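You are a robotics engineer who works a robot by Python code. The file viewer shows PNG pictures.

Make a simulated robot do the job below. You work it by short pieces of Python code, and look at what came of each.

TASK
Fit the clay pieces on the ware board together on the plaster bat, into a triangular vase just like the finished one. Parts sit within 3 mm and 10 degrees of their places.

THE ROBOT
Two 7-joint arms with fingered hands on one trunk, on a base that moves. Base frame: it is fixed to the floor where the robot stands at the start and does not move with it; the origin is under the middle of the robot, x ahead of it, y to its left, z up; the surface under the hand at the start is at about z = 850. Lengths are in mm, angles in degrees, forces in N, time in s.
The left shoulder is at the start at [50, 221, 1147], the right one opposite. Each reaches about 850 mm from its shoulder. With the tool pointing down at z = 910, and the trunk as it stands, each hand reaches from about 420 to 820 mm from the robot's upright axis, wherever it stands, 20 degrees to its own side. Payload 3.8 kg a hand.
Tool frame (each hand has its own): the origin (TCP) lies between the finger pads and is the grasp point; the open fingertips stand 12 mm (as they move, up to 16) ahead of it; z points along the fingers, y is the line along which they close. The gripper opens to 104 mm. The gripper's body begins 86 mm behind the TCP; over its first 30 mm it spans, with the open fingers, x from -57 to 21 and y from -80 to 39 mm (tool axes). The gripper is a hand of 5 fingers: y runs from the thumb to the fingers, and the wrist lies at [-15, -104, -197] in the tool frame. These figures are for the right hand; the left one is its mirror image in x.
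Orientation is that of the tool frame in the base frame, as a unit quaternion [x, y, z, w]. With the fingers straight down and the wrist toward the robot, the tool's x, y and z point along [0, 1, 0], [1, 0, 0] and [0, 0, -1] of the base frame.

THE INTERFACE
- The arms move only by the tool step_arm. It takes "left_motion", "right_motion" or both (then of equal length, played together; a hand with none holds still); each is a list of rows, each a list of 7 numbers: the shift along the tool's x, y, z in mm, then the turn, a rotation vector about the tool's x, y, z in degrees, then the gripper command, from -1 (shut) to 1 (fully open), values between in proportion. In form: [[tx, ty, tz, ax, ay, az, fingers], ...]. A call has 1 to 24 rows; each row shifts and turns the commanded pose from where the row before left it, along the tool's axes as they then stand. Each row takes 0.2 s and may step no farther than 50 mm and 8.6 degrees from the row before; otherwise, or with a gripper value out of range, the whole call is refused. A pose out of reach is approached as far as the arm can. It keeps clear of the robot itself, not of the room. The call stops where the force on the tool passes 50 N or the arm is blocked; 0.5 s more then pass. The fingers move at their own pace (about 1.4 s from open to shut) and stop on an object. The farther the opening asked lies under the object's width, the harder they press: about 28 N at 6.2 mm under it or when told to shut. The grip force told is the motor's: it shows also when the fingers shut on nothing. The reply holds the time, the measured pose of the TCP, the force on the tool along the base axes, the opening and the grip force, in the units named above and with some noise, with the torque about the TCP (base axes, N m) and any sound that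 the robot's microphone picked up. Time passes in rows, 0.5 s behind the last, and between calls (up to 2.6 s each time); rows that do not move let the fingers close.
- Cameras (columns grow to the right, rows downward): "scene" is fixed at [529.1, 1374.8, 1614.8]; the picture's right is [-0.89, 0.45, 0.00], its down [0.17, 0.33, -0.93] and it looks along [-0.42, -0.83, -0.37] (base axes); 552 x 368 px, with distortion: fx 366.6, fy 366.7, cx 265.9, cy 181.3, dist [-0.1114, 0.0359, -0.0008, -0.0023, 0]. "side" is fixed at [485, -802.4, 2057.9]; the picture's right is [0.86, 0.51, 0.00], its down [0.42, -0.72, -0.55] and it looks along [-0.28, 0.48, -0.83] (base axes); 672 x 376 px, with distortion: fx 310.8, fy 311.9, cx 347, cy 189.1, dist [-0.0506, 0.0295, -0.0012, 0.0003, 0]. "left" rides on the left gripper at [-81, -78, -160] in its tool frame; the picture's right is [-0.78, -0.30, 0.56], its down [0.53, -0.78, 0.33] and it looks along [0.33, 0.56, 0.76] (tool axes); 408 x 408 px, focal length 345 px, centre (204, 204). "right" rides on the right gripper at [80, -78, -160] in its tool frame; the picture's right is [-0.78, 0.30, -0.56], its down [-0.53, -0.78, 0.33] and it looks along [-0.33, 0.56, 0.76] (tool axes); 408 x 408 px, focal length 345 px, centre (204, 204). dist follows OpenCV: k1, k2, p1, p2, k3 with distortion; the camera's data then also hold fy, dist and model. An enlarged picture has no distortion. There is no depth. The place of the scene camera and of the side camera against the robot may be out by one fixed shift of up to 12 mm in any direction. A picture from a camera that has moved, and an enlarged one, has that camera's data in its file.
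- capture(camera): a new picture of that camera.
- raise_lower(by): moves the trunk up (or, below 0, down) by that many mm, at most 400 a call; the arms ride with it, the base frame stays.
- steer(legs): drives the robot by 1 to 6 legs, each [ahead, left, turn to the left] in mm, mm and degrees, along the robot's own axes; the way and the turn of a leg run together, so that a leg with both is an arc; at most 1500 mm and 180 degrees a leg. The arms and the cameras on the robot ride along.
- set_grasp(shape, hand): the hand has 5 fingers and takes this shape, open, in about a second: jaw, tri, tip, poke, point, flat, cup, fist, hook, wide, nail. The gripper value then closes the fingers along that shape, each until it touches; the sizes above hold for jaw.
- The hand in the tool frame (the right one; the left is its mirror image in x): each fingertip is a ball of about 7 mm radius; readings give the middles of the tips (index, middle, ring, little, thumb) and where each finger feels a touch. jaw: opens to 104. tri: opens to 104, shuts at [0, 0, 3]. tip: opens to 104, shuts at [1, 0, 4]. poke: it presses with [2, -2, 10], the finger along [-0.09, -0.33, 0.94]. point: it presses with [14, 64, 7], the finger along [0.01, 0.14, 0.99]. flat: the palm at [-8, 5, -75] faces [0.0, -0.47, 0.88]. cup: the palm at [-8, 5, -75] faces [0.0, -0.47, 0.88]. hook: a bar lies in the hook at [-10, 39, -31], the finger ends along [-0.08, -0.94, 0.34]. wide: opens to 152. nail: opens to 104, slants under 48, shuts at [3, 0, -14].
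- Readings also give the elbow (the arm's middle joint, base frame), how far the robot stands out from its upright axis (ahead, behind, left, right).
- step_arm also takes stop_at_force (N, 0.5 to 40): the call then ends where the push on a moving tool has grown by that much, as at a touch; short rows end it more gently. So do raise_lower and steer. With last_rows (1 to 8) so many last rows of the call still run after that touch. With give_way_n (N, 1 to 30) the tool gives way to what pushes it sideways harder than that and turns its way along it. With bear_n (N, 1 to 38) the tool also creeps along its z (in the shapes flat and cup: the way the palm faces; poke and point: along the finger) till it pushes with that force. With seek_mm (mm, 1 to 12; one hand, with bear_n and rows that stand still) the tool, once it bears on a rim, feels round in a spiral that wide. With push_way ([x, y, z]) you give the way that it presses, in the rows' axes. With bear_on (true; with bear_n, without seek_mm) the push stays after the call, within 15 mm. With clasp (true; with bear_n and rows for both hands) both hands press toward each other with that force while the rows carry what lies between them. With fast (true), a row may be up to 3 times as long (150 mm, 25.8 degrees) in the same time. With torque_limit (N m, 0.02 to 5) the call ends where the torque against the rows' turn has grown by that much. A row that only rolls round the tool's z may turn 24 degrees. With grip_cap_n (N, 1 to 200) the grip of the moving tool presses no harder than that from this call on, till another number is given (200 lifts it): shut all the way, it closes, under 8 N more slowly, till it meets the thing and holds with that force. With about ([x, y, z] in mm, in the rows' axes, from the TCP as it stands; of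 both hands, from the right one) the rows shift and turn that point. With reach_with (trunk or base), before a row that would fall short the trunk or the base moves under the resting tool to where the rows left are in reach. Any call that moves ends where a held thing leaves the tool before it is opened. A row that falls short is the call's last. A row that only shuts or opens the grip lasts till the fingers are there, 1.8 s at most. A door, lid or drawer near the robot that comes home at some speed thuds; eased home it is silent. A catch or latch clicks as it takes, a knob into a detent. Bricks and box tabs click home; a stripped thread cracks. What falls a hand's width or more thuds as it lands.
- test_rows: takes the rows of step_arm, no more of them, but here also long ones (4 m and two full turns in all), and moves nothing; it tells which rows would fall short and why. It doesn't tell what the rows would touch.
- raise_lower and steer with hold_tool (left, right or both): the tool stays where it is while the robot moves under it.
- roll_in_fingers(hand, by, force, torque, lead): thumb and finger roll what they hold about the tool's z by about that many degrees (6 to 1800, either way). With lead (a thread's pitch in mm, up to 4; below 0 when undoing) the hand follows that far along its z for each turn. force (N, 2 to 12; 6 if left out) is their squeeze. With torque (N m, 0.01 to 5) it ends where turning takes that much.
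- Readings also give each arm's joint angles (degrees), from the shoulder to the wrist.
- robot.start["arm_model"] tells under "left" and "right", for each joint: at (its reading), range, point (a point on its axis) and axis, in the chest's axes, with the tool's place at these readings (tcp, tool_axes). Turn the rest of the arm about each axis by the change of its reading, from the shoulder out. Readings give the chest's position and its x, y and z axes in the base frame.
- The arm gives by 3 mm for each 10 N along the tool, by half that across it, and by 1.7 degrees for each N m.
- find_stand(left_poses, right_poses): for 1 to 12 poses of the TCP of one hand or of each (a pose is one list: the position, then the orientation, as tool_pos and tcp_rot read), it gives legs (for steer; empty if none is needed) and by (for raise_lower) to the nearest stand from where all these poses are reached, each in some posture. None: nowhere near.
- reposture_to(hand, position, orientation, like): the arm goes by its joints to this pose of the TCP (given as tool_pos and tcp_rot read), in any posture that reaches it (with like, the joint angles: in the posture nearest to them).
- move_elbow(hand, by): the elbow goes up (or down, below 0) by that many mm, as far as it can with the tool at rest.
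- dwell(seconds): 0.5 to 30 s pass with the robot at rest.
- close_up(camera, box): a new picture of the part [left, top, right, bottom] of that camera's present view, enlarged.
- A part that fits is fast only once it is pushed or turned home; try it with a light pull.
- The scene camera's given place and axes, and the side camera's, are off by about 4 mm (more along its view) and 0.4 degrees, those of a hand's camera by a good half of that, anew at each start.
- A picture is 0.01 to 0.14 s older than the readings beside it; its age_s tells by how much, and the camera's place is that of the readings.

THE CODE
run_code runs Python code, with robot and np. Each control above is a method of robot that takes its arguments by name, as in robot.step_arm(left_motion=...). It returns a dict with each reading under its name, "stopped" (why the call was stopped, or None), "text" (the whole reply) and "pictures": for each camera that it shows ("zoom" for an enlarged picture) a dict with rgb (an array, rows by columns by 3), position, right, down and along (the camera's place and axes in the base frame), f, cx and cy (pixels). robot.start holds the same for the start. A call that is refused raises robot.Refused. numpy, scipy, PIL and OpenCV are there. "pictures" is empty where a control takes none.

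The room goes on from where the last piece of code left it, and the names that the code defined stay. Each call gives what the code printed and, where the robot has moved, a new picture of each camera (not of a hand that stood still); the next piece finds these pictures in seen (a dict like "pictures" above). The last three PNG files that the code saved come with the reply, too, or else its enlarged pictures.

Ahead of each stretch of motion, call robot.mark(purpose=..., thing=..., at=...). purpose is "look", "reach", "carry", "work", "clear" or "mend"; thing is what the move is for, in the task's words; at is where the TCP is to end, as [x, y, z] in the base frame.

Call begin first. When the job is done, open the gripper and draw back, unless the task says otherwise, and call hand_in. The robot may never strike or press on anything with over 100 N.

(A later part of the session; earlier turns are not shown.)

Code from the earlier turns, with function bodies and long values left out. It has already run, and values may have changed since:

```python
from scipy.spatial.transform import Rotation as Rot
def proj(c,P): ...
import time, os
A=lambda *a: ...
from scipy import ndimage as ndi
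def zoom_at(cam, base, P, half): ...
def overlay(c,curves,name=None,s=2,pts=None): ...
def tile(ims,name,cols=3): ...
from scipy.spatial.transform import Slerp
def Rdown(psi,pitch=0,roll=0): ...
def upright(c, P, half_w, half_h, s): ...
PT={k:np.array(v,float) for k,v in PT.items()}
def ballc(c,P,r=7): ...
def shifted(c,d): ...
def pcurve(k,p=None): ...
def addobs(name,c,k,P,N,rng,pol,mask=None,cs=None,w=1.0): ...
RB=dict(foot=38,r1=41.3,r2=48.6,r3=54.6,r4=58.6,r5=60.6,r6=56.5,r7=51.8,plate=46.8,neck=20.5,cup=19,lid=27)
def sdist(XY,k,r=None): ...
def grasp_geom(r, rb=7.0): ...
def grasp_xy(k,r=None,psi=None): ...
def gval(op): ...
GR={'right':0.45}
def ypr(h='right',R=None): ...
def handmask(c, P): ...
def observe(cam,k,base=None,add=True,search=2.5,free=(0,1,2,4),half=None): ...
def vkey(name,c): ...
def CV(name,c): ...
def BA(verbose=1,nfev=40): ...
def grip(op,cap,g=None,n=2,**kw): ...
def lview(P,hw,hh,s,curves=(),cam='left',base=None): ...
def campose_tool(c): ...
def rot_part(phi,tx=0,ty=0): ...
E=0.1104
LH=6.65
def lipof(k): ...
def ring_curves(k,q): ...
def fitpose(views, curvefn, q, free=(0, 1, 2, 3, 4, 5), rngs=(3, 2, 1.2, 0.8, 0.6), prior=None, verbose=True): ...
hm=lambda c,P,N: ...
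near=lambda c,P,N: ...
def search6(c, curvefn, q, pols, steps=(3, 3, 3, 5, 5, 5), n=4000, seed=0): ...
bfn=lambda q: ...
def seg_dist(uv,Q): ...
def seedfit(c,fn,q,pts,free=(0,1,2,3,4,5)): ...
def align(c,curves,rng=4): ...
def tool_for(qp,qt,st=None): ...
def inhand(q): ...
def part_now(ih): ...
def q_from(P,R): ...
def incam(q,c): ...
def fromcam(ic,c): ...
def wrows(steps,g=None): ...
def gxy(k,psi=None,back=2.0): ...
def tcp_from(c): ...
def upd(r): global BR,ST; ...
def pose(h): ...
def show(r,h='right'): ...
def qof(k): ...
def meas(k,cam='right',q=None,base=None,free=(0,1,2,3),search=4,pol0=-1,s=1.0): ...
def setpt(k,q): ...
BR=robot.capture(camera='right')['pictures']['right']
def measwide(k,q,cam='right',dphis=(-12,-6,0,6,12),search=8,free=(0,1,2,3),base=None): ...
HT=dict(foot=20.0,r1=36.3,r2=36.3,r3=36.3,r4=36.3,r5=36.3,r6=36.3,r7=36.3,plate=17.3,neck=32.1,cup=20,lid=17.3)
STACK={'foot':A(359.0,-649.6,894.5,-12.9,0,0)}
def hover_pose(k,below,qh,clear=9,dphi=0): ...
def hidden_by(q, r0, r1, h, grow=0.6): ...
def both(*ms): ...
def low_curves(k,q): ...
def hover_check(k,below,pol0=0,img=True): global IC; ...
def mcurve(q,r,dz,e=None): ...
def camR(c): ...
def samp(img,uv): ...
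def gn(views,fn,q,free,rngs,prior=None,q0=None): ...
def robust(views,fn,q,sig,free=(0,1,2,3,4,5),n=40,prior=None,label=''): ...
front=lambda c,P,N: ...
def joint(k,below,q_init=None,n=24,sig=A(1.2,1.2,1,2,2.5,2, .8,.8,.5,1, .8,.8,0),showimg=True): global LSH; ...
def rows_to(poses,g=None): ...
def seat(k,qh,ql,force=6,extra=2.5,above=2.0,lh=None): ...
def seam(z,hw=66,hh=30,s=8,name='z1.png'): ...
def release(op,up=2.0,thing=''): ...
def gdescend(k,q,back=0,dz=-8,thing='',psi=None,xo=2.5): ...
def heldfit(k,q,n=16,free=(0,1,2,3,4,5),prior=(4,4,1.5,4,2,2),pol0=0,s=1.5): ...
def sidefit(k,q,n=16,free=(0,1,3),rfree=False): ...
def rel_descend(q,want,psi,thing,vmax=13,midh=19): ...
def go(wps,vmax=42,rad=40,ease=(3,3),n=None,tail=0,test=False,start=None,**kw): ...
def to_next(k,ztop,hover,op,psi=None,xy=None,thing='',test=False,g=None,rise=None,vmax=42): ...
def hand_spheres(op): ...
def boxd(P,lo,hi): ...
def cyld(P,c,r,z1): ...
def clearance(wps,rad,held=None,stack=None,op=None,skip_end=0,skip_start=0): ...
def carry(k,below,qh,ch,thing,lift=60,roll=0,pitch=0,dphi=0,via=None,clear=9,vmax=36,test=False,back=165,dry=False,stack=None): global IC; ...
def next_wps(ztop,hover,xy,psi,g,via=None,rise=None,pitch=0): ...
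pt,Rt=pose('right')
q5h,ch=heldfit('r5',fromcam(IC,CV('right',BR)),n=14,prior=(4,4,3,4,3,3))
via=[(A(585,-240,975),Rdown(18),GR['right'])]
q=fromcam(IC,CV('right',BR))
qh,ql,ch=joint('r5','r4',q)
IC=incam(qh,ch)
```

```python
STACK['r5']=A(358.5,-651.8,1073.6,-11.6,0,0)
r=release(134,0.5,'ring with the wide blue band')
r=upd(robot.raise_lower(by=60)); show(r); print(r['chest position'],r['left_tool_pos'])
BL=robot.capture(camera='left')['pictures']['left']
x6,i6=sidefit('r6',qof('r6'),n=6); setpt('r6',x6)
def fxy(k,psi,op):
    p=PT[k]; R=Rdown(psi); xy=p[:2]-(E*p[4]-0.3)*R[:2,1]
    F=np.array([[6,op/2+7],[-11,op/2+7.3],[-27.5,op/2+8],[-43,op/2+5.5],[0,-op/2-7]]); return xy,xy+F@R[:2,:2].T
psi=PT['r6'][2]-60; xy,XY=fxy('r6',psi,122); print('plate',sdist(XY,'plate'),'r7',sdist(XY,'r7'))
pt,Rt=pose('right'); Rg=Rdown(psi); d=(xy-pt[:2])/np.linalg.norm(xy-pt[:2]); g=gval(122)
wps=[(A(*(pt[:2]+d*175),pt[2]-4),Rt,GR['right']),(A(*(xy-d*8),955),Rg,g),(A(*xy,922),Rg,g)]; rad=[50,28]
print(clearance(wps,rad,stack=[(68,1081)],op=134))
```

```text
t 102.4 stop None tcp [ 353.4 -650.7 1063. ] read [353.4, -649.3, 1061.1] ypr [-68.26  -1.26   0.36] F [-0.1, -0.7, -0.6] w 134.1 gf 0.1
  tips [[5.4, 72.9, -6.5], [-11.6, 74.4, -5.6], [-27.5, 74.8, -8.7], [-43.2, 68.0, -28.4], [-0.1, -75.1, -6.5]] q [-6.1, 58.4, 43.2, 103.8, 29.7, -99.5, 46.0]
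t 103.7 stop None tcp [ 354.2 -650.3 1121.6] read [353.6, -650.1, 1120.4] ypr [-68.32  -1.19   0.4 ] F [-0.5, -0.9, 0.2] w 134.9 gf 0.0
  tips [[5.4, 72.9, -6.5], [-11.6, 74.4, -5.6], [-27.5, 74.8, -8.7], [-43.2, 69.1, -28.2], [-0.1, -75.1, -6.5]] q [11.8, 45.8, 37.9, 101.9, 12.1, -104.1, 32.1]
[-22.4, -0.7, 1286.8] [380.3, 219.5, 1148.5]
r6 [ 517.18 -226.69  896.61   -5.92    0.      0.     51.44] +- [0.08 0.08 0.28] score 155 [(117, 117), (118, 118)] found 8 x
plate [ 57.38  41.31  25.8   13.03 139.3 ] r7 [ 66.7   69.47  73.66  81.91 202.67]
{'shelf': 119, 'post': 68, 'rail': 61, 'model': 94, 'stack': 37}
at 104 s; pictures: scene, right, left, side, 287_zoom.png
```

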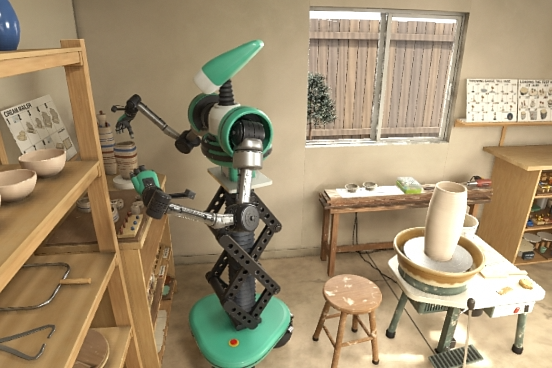

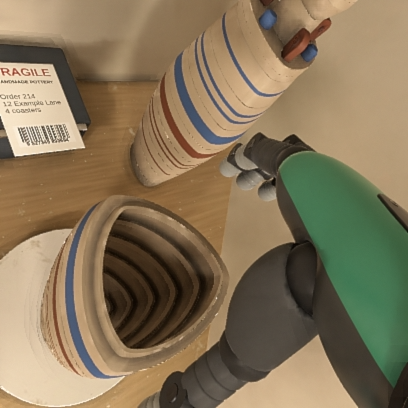

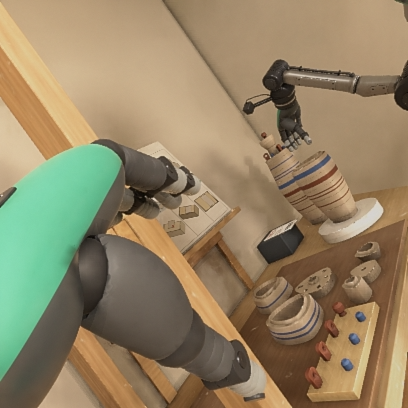

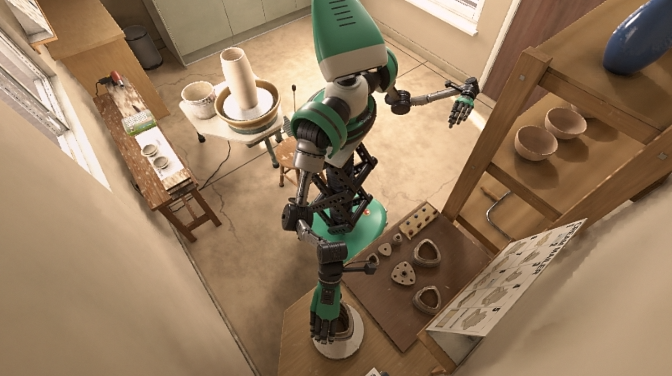

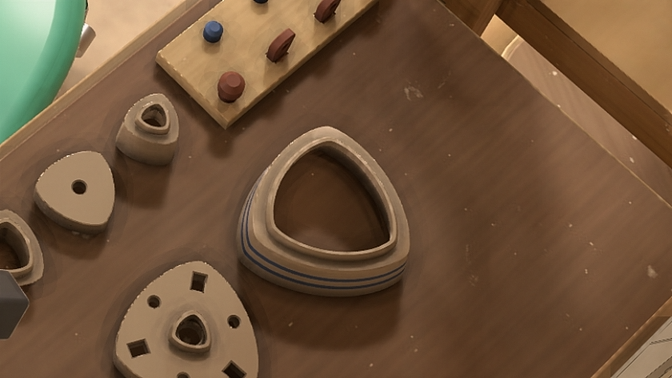

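```python
ZM=CV('right',robot.close_up(camera='right',box=[240,0,340,100])['pictures']['zoom'])
def axis_check(parts):
    # lateral place of each ring's outline in the left view, relative to the bat
    out=[]
    for k in parts:
        s=STACK[k]; q=A(359,-650.5,s[2],s[3],0,0); c=CV('left',zoom_at('left',BL,q[:3],PT[k][4]+14)); Rl=camR(c)
        h=np.cross(q[:3]-c['position'],[0,0,1.]); h/=np.linalg.norm(h)
        u=upright(c,q[:3],75,20,5); g=np.log(u['rgb'].astype(float)+12); e=[]
        P=mcurve(q,1,0)[0]
        r0=PT[k][4]*(5/6)+RB[k]/6; Pp=mcurve(q,r0,-HT[k]/6)[0]; uv=proj(u,Pp)
        for j in (uv[:,0].argmin(),uv[:,0].argmax()):
            x,y=uv[j]; row=g[int(y)-4:int(y)+5].mean(0); d=np.linalg.norm(ndi.gaussian_filter1d(row,1.5,axis=0,order=1),axis=1); i=int(x)-25+d[int(x)-25:int(x)+25].argmax(); e.append(round((x-i-0.5)/5,2))
        out.append((k,e))
    print(out)
axis_check(['foot','r1','r2','r3','r4','r5'])
tile([overlay(ZM,[],s=1.6),lview([359,-650,975],110,125,2.6)],'z1.png')
robot.mark(purpose='reach',thing='ring with two blue lines',at=[*xy,884])
wps[0]=(wps[0][0],wps[0][1],(g+GR['right'])/2)
r=go(wps,rad=rad,vmax=42,test=True,tail=1)
q6,ch=heldfit('r6',qof('r6'),free=(0,1,2,3),n=8); os.rename('z1.png','z2.png'); tile([overlay(ZM,[],s=1.6)],'z1.png')
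```

```text
[('foot', [np.float64(1.22), np.float64(0.56)]), ('r1', [np.float64(0.7), np.float64(0.26)]), ('r2', [np.float64(0.63), np.float64(-0.03)]), ('r3', [np.float64(0.46), np.float64(0.11)]), ('r4', [np.float64(0.17), np.float64(-0.02)]), ('r5', [np.float64(0.65), np.float64(-0.18)])]
t 107.2 stop None tcp [ 512.7 -221.4  924.3] read [511.6, -221.2, 924.8] ypr [-65.65   0.09  -0.08] F [-0.2, -0.3, 0.7] w 123.9 gf 0.1
  tips [[5.9, 67.2, -3.2], [-10.9, 69.5, -1.3], [-27.4, 69.4, -4.6], [-43.3, 66.6, -26.0], [0.3, -68.8, -3.7]] q [39.4, 27.3, -46.9, 91.6, 7.8, -108.7, 98.3]
r6 [ 518.17 -228.32  896.43   -5.81    0.      0.  ] +- [0.06 0.08 0.15 0.19] score 99 [(101, 63), (34, 0), (84, 62)] found 8 x
in tool [ 2.16  8.64 27.84]
at 107 s; pictures: scene, right, side, z2.png, z1.png
```

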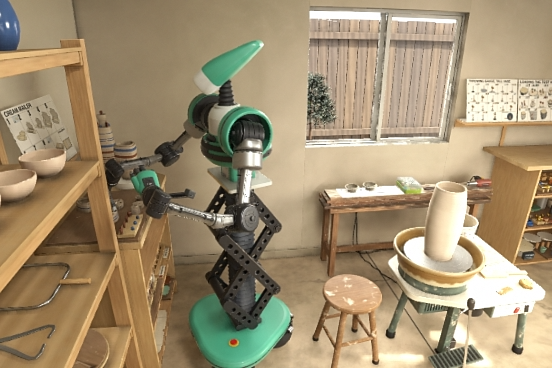

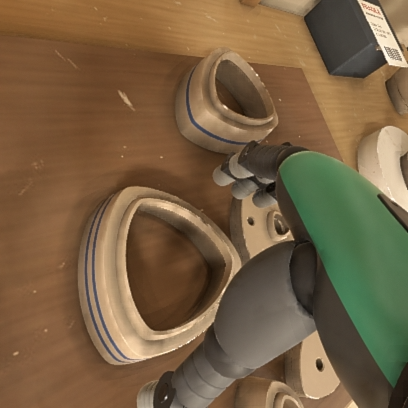

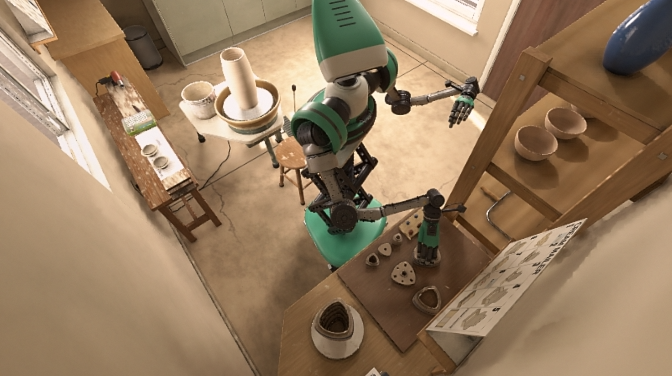

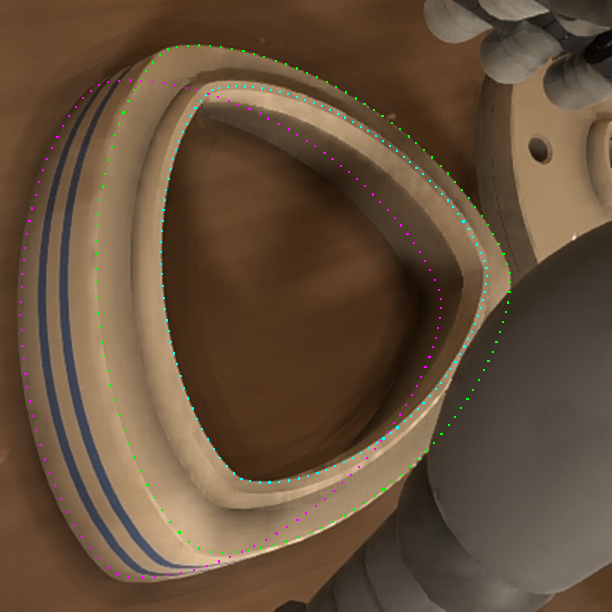

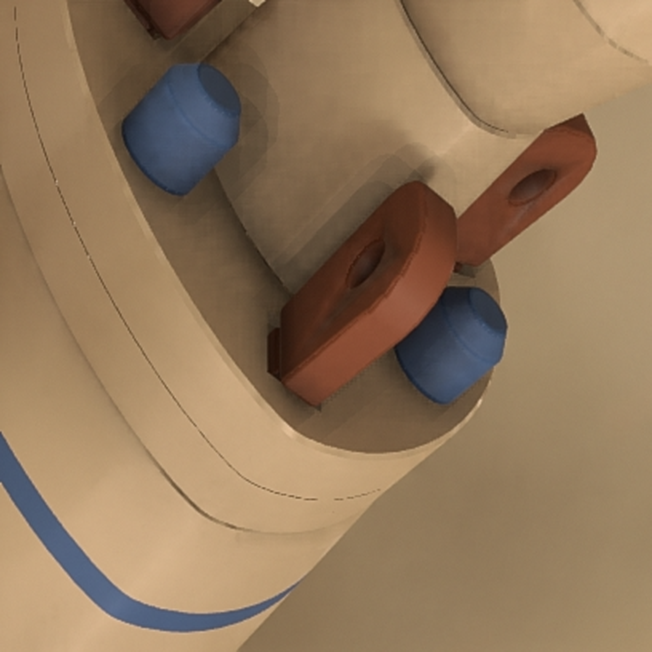

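```python
r=rel_descend(q6,(-0.6,5.5,-14),q6[3]-60,'ring with two blue lines',midh=14)
r=grip(80,14,n=3)
q6h,ch=heldfit('r6',q6,n=10)
```

```text
t 108.8 stop None tcp [ 515.  -221.1  881.8] read [515.7, -219.9, 882.5] ypr [-65.66   0.06   0.  ] F [0.6, 0.9, 0.1] w 123.9 gf 0.0
  tips [[5.9, 67.2, -3.2], [-10.9, 69.5, -1.3], [-27.4, 69.4, -4.6], [-43.3, 66.6, -26.0], [0.3, -68.8, -3.7]] q [38.0, 26.2, -49.2, 86.0, 6.8, -102.7, 100.7]
t 110.3 stop None tcp [ 516.6 -220.9  881.9] read [515.7, -220.4, 883.7] ypr [-65.62   0.19  -0.01] F [-0.26, 0.05, 1.67] w 101.1 gf 5.3
  tips [[6.7, 59.6, 2.6], [-11.3, 58.6, 3.0], [-27.4, 55.2, 0.3], [-42.9, 55.1, -18.7], [0.1, -60.8, 0.9]] q [38.0, 26.3, -49.1, 86.1, 7.0, -102.8, 100.5]
  > right_touch: [[5.5, 50.7, -14.6], -, [-24.9, 49.9, 0.8], -, [1.4, -51.9, -12.4]]
r6 [ 518.84 -226.11  896.87   -5.75    0.87   -0.09] +- [0.1  0.14 0.23 0.26 0.12 0.23] score 97 [(72, 57), (36, 33), (43, 32)] found 9 x
in tool [ -0.14   5.65 -15.03]
at 110 s; pictures: scene, right, side, z1.png
```

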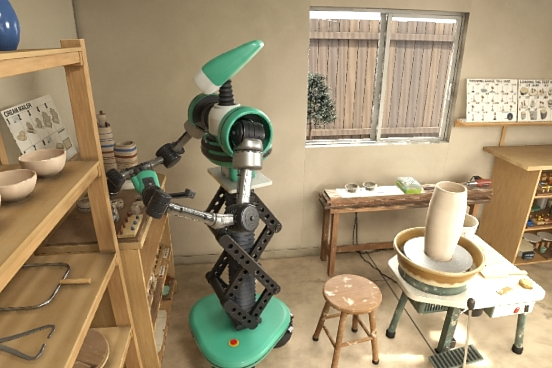

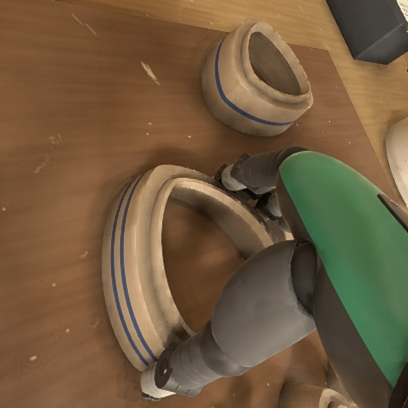

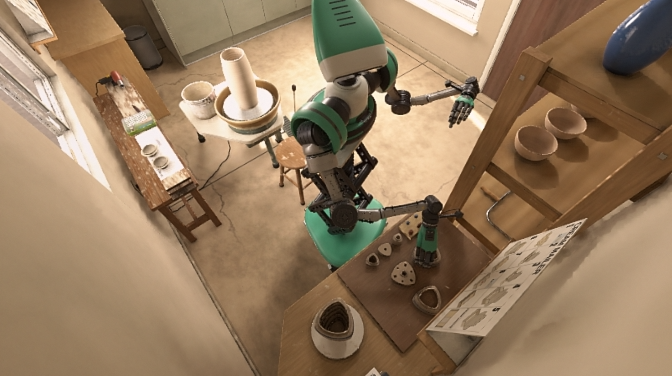

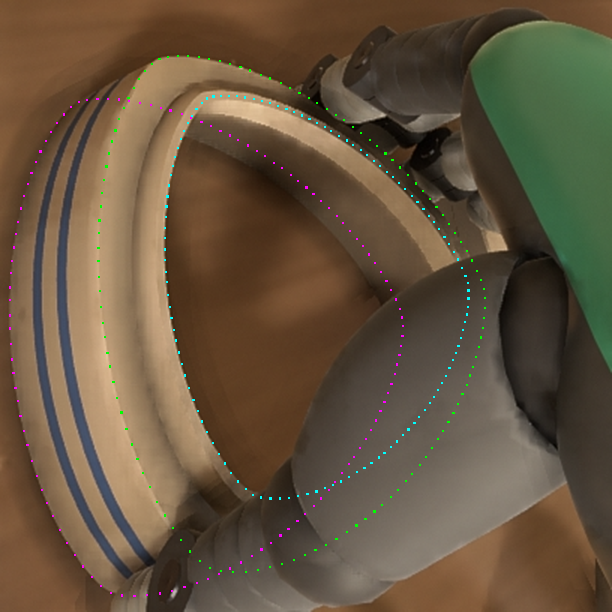

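```python
r=grip(70,14,n=2)
```

```text
t 110.9 stop None tcp [ 516.4 -220.9  881.6] read [515.6, -220.4, 883.4] ypr [-65.59   0.19  -0.04] F [-1.09, 0.43, 1.94] w 100.1 gf 4.6
  tips [[5.6, 61.6, 0.9], [-11.3, 58.6, 3.0], [-27.4, 55.2, 0.3], [-42.9, 55.1, -18.7], [-0.3, -59.7, 1.2]] q [38.0, 26.3, -49.1, 86.1, 7.0, -102.7, 100.5]
  > right_touch: [[5.7, 50.8, -15.8], [-10.2, 52.9, 3.8], [-24.6, 50.4, 1.4], -, [1.7, -52.0, -10.0]]
at 111 s; pictures: scene, side
```

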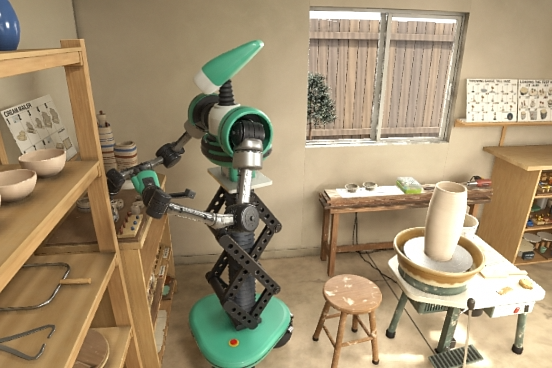

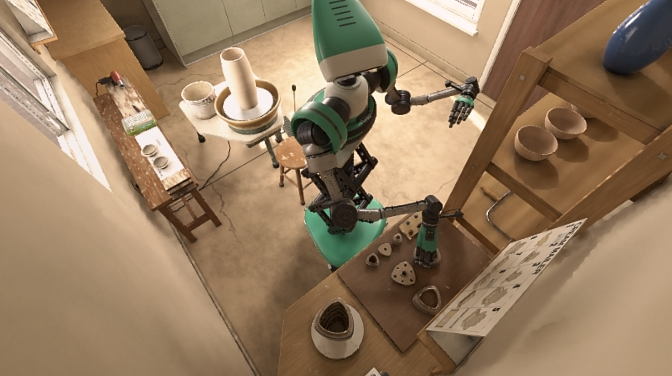

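```python
robot.mark(purpose='carry',thing='ring with two blue lines onto the stack',at=[357,-646,1095])
pt,Rt=pose('right'); IC=incam(q6h,ch)
r=go([(pt+A(0,0,12),Rt,GR['right'])],vmax=6,ease=(2,2),tail=3)
q6h,ch=heldfit('r6',fromcam(IC,CV('right',BR)),n=14,prior=(4,4,3,4,3,3))
```

```text
t 112.7 stop None tcp [ 518.  -223.3  894.5] read [516.3, -221.0, 895.3] ypr [-65.62   0.13  -0.07] F [-0.23, -0.08, -0.61] w 99.0 gf 14.0
  tips [[6.0, 60.2, 1.6], [-11.8, 58.6, 4.4], [-27.4, 55.2, 0.3], [-42.8, 50.6, -16.6], [0.5, -57.8, 2.7]] q [38.6, 26.6, -48.4, 87.4, 7.4, -104.3, 99.7]
  > right_touch: [[7.2, 49.4, -10.8], [-11.7, 51.4, 4.0], [-24.2, 48.7, 2.0], -, [2.2, -50.9, -2.7]]
r6 [ 523.95 -228.45  906.61  -10.08    2.73    6.32] +- [0.12 0.15 0.26 0.29 0.25 0.33] score 57 [(60, 23), (31, 26), (38, 21)] found 2 x
in tool [  3.24   7.12 -12.11]
at 113 s; pictures: scene, right, side, z1.png
```

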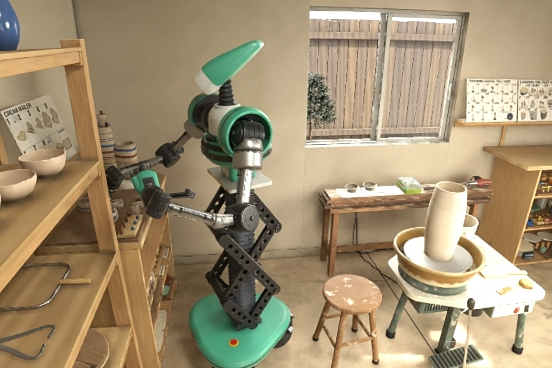

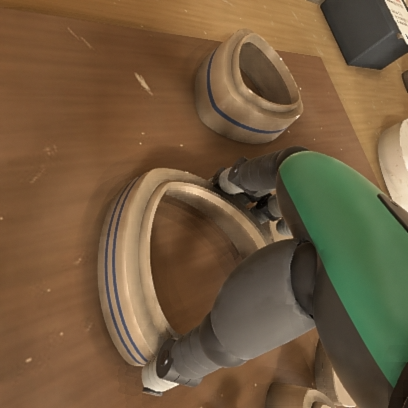

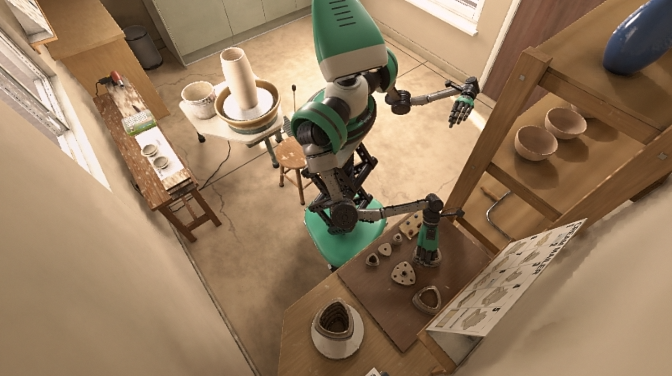

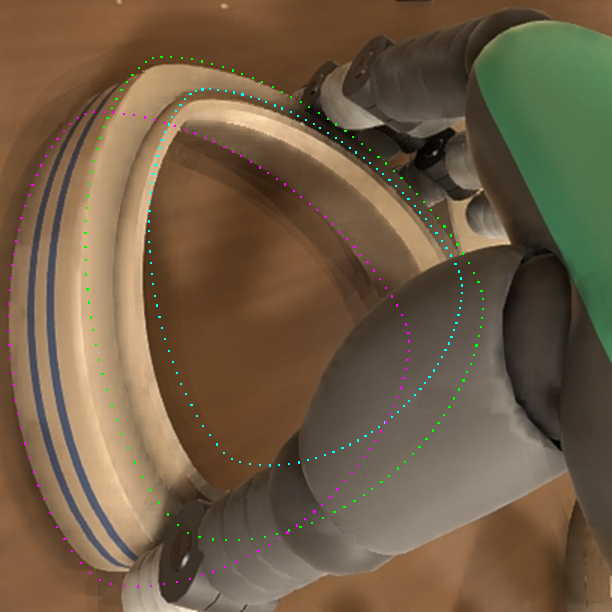

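```python
def heldfit2(k,q,n=30,sig=A(2,2,3,2,3,3),prior=(6,6,6,6,8,8),half=None):
    fn0=lambda q: [ring_curves(k,q)[0],ring_curves(k,q)[-1],mcurve(q,RB[k],-HT[k])]
    ch=CV('right',zoom_at('right',BR,fn0(q)[0][0],14))
    q=robust([(ch,[(0,0,hm),(2,0,front)]+([(1,1,hm)] if k not in('lid','plate') else []),0.12)],fn0,q,sig,n=n,prior=prior,label=k)
    tile([overlay(ch,[c[0] for c in fn0(q)],s=1.3),lview(q[:3]-A(0,0,12),75,50,5,[c[0] for c in fn0(q)])],'z1.png'); print('in tool',inhand(q)[0]); return q,ch
q=fromcam(IC,CV('right',BR)); q[2]-=7
q6h,ch=heldfit2('r6',q)
```

```text
r6 [ 521.17 -227.46  902.33   -7.32   -4.1    -0.05] +- [0.08 0.14 0.25 0.2  0.12 0.24] score 96 [(74, 55), (33, 33), (46, 27)] found 16 x
in tool [ 1.12  5.08 -7.82]
at 113 s; pictures: z1.png
```

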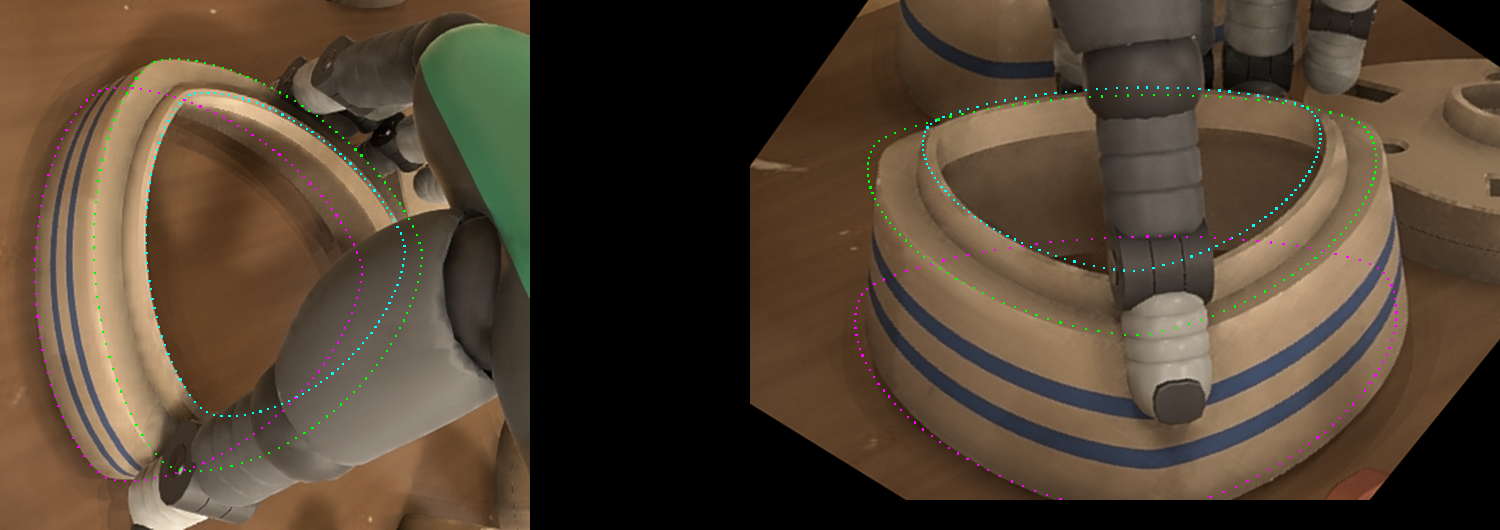

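```python
pt,Rt=pose('right'); IC=incam(q6h,ch)
r=go([(pt+A(0,0,10),Rt,GR['right'])],vmax=6,ease=(2,2),tail=4)
q6h,ch=heldfit2('r6',fromcam(IC,CV('right',BR)),n=12)
```

```text
t 114.0 stop None tcp [ 517.1 -223.1  903.2] read [516.9, -220.4, 905.3] ypr [-65.57   0.06  -0.01] F [0.05, 0.07, -1.54] w 103.2 gf 13.7
  tips [[5.7, 58.9, 3.6], [-11.2, 56.9, 4.4], [-26.8, 54.1, 0.4], [-42.8, 50.6, -16.6], [0.5, -57.8, 2.7]] q [39.0, 26.8, -48.0, 88.4, 7.5, -105.5, 99.3]
  > right_touch: [[7.4, 48.4, -9.1], [-10.5, 50.2, 4.6], -, -, [2.6, -52.3, -1.8]]
r6 [ 519.78 -226.19  910.43   -7.13   -3.71   -0.7 ] +- [0.08 0.13 0.25 0.2  0.13 0.23] score 97 [(71, 56), (34, 34), (44, 28)] found 11 x
in tool [ 1.22  3.91 -7.2 ]
at 114 s; pictures: scene, right, side, z1.png
```

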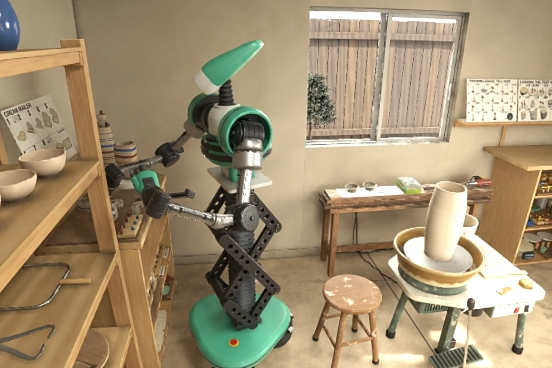

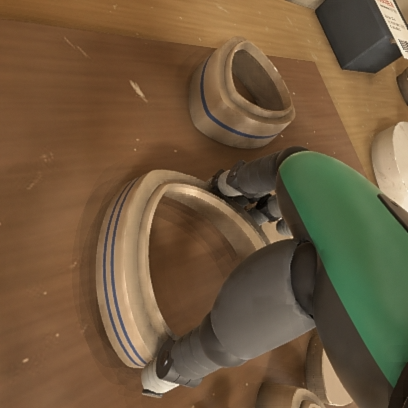

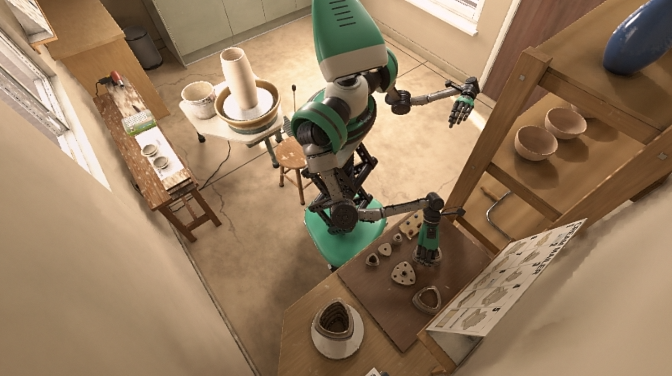

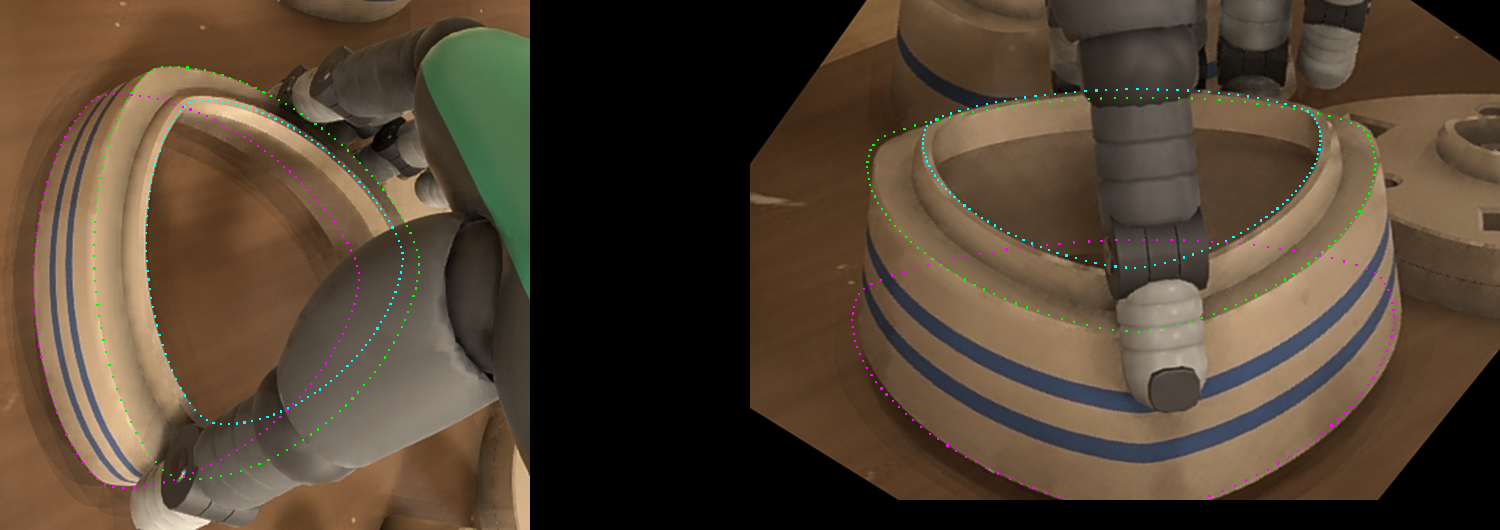

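```python
IC=incam(q6h,ch); a=inhand(q6h)
r=upd(robot.dwell(seconds=2)); show(r)
q6h,ch=heldfit2('r6',fromcam(IC,CV('right',BR)),n=8,sig=A(1,1,1,1,1,1)); b=inhand(q6h); print(b[0]-a[0],Rot.from_matrix(a[1].T@b[1]).as_rotvec(degrees=True))
os.remove('z1.png')
```

```text
t 116.0 stop None tcp [ 517.1 -223.   903.1] read [516.9, -220.4, 905.2] ypr [-65.57   0.06  -0.02] F [0.07, -0.23, -1.62] w 103.2 gf 13.8
  tips [[5.7, 58.9, 3.6], [-10.7, 55.8, 3.8], [-26.8, 54.1, 0.4], [-42.8, 50.6, -16.6], [0.5, -57.8, 2.7]] q [39.0, 26.8, -48.0, 88.4, 7.5, -105.5, 99.3]
  > right_touch: [[7.6, 48.9, -9.9], [-9.9, 50.8, 6.6], -, -, [2.2, -52.1, -1.9]]
r6 [ 519.71 -225.8   910.16   -7.24   -3.96   -1.03] +- [0.07 0.12 0.25 0.19 0.13 0.24] score 97 [(72, 50), (34, 33), (45, 34)] found 9 x
in tool [ 1.27  3.61 -7.03]
[ 0.06 -0.3   0.17] [-0.21 -0.37 -0.13]
at 116 s; pictures: scene, side, 324_zoom.png, 325_zoom.png
```

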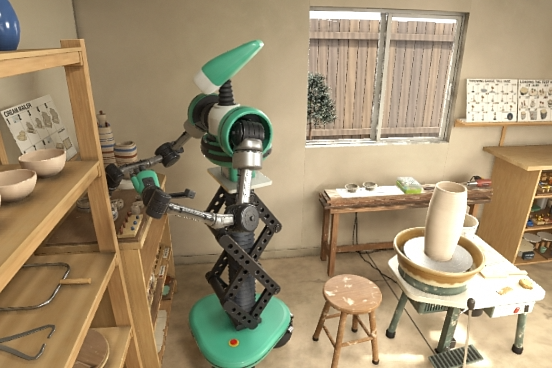

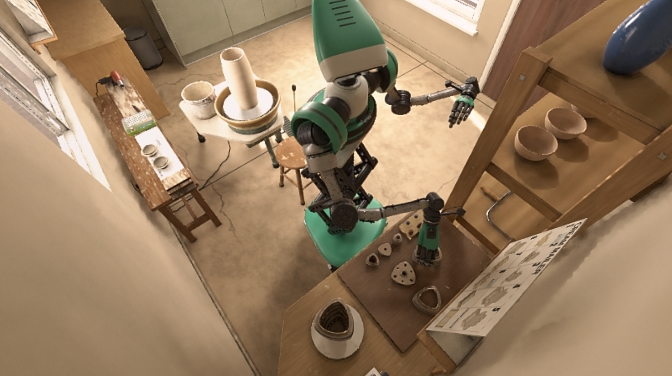

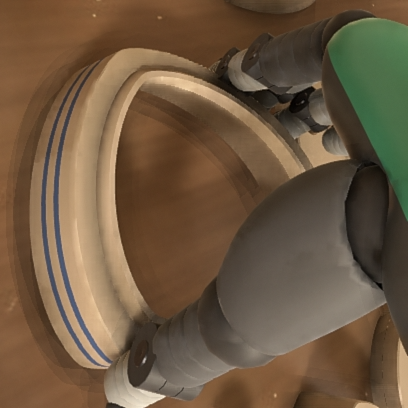

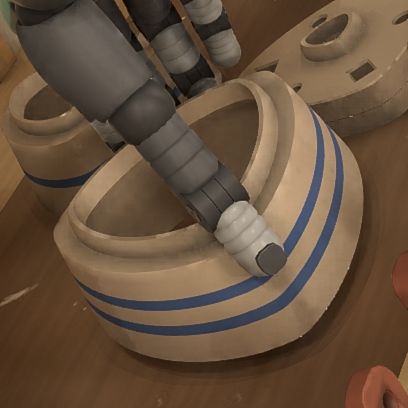

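```python
def carry(k,below,qh,ch,thing,lift=60,dphi=0,via=None,clear=11,vmax=36,test=False,back=165,dry=False,stack=None,lh=LH):
    global IC
    IC=incam(qh,ch); pt,Rt=pose('right'); s=STACK[below]; ih=inhand(qh)
    p,R=tool_for(qh,A(s[0],s[1],s[2]+lh+clear+HT[k],s[3]+dphi,0,0)); g=GR['right']
    wps=[(pt+A(0,0,lift),Rt,g)]+(via or [])
    last=wps[-1][0]; d=(p-last)[:2]; d/=np.linalg.norm(d)
    wps.append((np.r_[p[:2]-d*back,p[2]+16],Slerp([0,1],Rot.from_matrix([wps[-1][1],R]))(0.75).as_matrix(),g))
    wps+=[(p+A(0,0,16),R,g),(p,R,g)]; rad=[22]+[60]*(len(wps)-3)+[22]
    cl=clearance(wps,rad,(ih[0],max(PT[k][4],RB[k])*1.11,HT[k]),stack or [(68,s[2]+LH)],op=2*PT[k][4]); print('clearance',cl,'ypr',ypr(R=R))
    if dry: return
    assert min(cl.values())>=10,cl
    robot.mark(purpose='carry',thing=thing,at=(p-A(0,0,lh+clear)).tolist())
    return go(wps,vmax=vmax,rad=rad,tail=2,test=test)
r=carry('r6','r5',q6h,ch,'ring with two blue lines onto the stack',lift=45,vmax=33,test=True)
qh,ql,ch=joint('r6','r5'); print('in tool',inhand(qh)[0])
```

```text
clearance {'shelf': 116, 'post': 69, 'rail': 61, 'model': 107, 'stack': 23} ypr [-69.92   4.1    0.68]
t 117.1 stop stopped in row 4 (right hand): the held thing left the tool; the commanded pose is now the measured one tcp [ 516.7 -222.4  926.9] read [516.0, -222.4, 927.0] ypr [-65.63   0.04   0.01] F [-0.3, 0.3, -0.2] w 80.5 gf 1.0
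  tips [[5.3, 44.0, 6.1], [-11.5, 45.2, 3.4], [-27.4, 45.7, 2.0], [-43.2, 52.0, -16.6], [0.0, -46.7, 2.5]] q [39.8, 27.1, -46.6, 90.9, 7.8, -108.5, 97.8]
  > stopped in row 4 (right hand): the held thing left the tool; the commanded pose is now the measured one
joint [ 516.58 -224.73  932.53   -6.24   -6.48   -0.44  358.58 -652.42 1073.47  -11.54   -1.48   -0.84   35.69] +- [0.1  0.18 0.41 0.23 0.28 0.38 1.62 1.89 1.34 0.65 1.63 1.46 0.29] score 108 [(49, 12), (28, 19), (0, 0), (0, 0), (19, 10), (0, 0), (0, 0), (62, 52), (65, 52), (0, 0)] found 8 x
held [ 516.51 -224.74  932.22   -6.58   -7.07   -1.09] low [ 358.58 -652.37 1073.49  -11.53] leftshift [-1.54 -0.86] H 35.72 rel [ 157.93  427.63 -141.27]
in tool [-1.14  2.04 -5.28]
at 117 s; pictures: scene, right, side, z1.png
```

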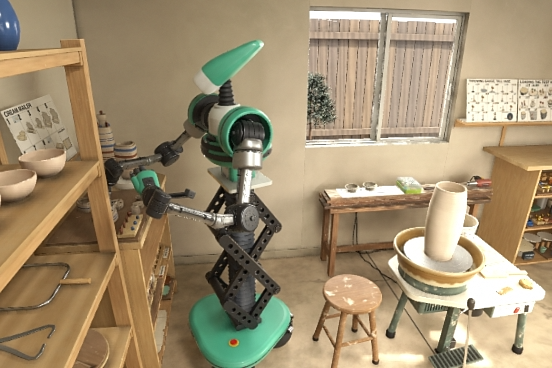

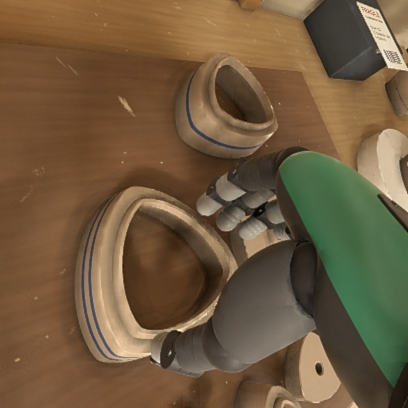

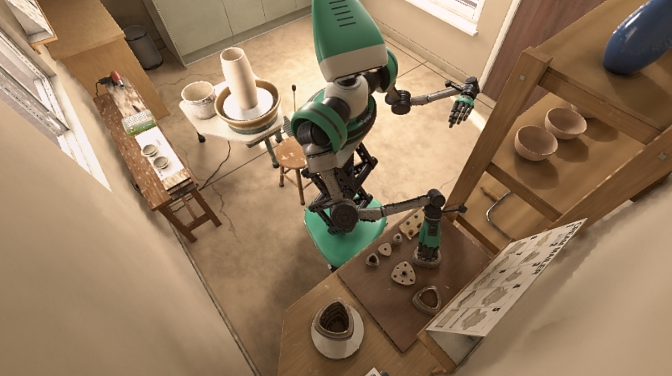

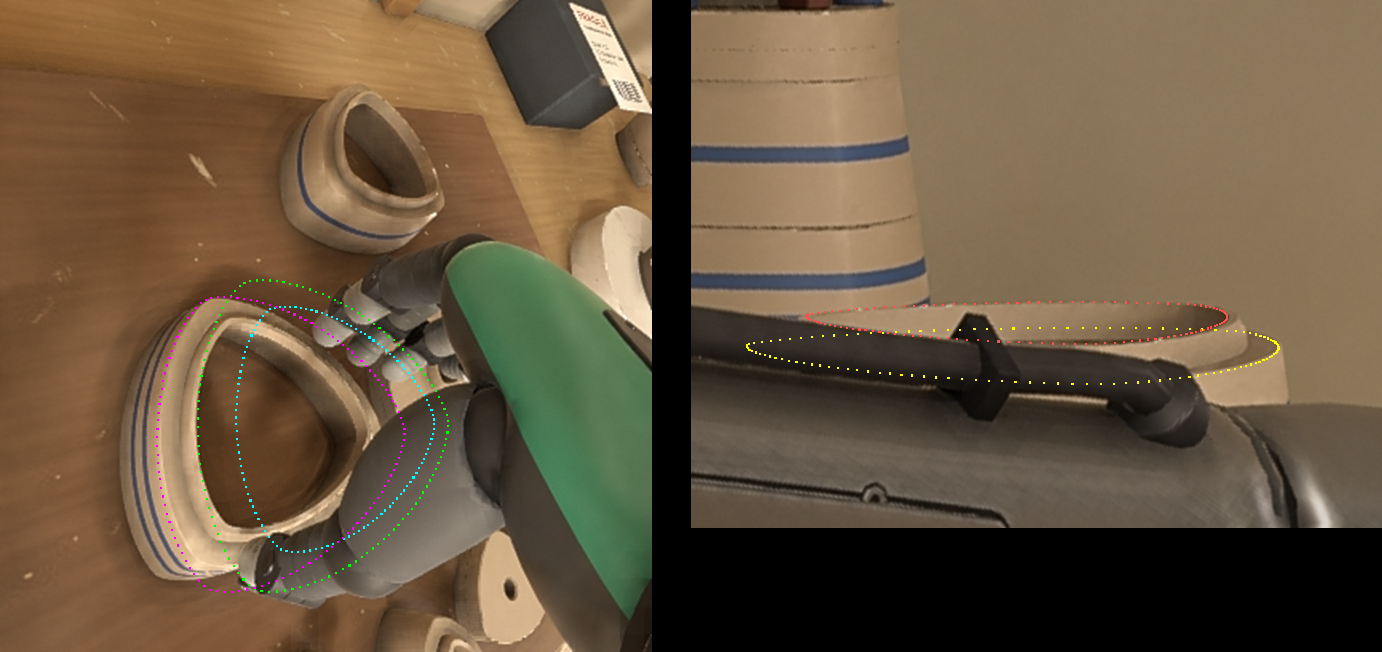

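```python
robot.mark(purpose='mend',thing='ring with two blue lines (grip anew by its wall)',at=[474,-221,889])
r=upd(robot.set_grasp(shape='tri',hand='right')); GR['right']=1; show(r)
q6,i6,ch=measwide('r6',qof('r6'),dphis=(-8,-4,0,4,8),search=9); print('in tool',inhand(q6)[0])
tile([i6,lview(pose('right')[0]+A(0,0,15),80,62,4.9)],'z1.png')
```

```text
t 118.3 stop None tcp [ 516.4 -222.4  926.5] read [515.6, -222.3, 926.6] ypr [-65.63   0.05  -0.01] F [0.4, 0.7, 0.1] w 97.5 gf 0.0
  tips [[8.4, 54.7, 4.4], [-9.7, 57.5, 3.8], [-24.5, -8.6, -50.7], [-36.3, -8.1, -56.0], [-0.4, -58.8, 2.4]] q [39.8, 27.1, -46.6, 90.9, 7.8, -108.4, 97.8]
fit [ 522.34 -228.58  895.91  -11.34    0.      0.  ] +- [0.07 0.11 0.18 0.23] [(61, 46), (83, 50)]
in tool [ 2.9   8.11 30.63]
at 120 s; pictures: scene, right, side, z1.png
```

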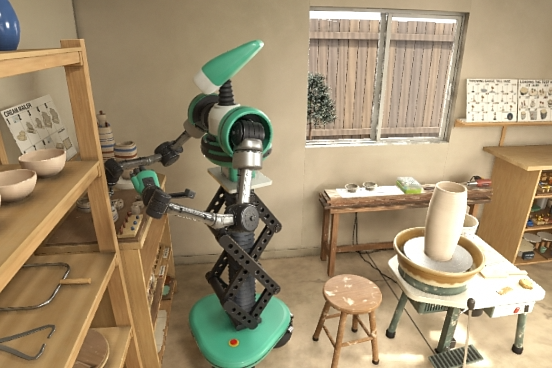

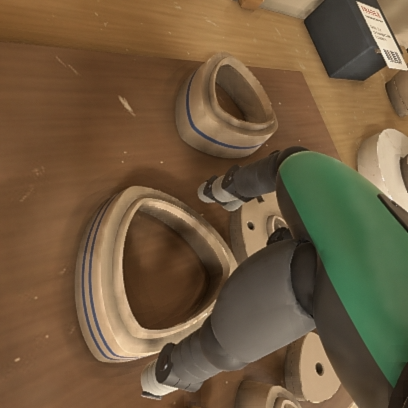

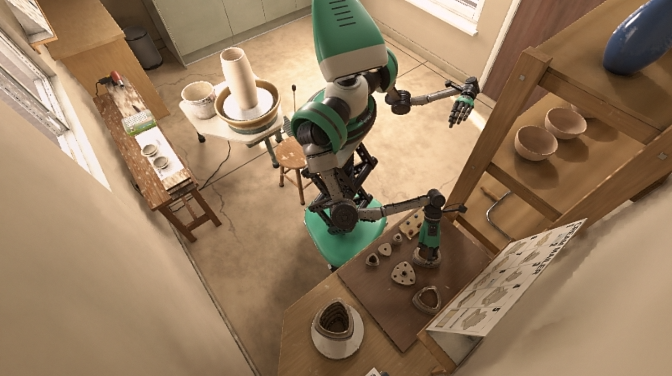

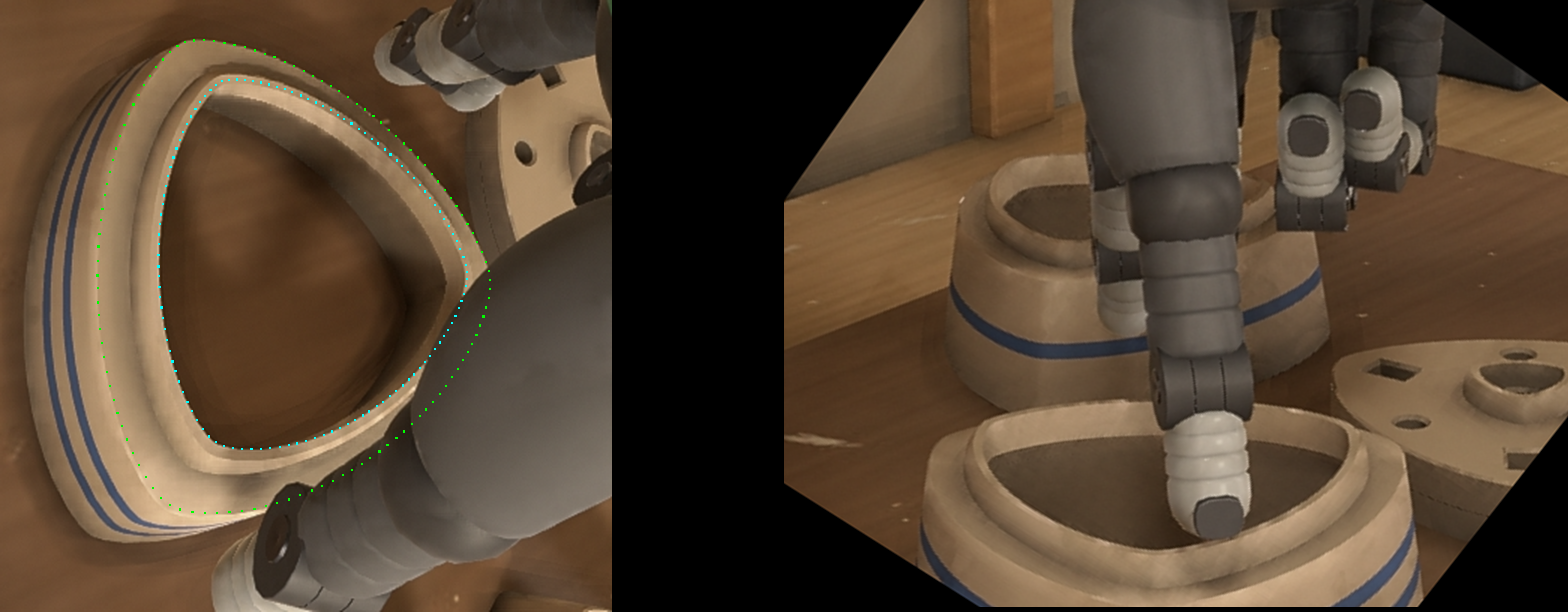

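```python
setpt('r6',q6)
def gval(op): return op/52-1   # tri, tip and jaw shapes
def wall_want(k): 
    r=PT[k][4]; return A(-0.6,(r-lipof(k)/2)*(1-E)+1.3,-7.5)
want=wall_want('r6'); Rg=Rdown(q6[3]); p=q6[:3]-Rg@want; print(want,p)
robot.mark(purpose='mend',thing='ring with two blue lines (grip anew by its wall)',at=p.tolist())
g=gval(34)
r=go([(A(p[0],p[1],921),Rg,g)],vmax=36,tail=1)
q6,ch=heldfit('r6',q6,free=(0,1,2,3),n=8)
```

```text
[-0.6  41.95 -7.5 ] [ 481.33 -219.75  888.41]
t 123.0 stop None tcp [ 481.4 -219.8  920.9] read [481.2, -220.4, 922.4] ypr [-11.37  -0.48   0.31] F [0.1, 0.5, -0.6] w 34.3 gf 0.1
  tips [[9.2, 22.8, 2.8], [-7.7, 21.3, 2.6], [-24.8, -7.3, -56.2], [-36.3, -7.8, -61.1], [0.7, -23.2, 2.2]] q [30.8, 52.0, -48.2, 112.8, 22.9, -72.8, 62.7]
r6 [ 523.32 -227.68  896.15  -12.36    0.      0.  ] +- [0.1  0.08 0.21 0.18] score 93 [(87, 71), (21, 1), (87, 35)] found 10 x
in tool [ 0.43 42.43 25.14]
at 123 s; pictures: scene, right, side, z1.png
```

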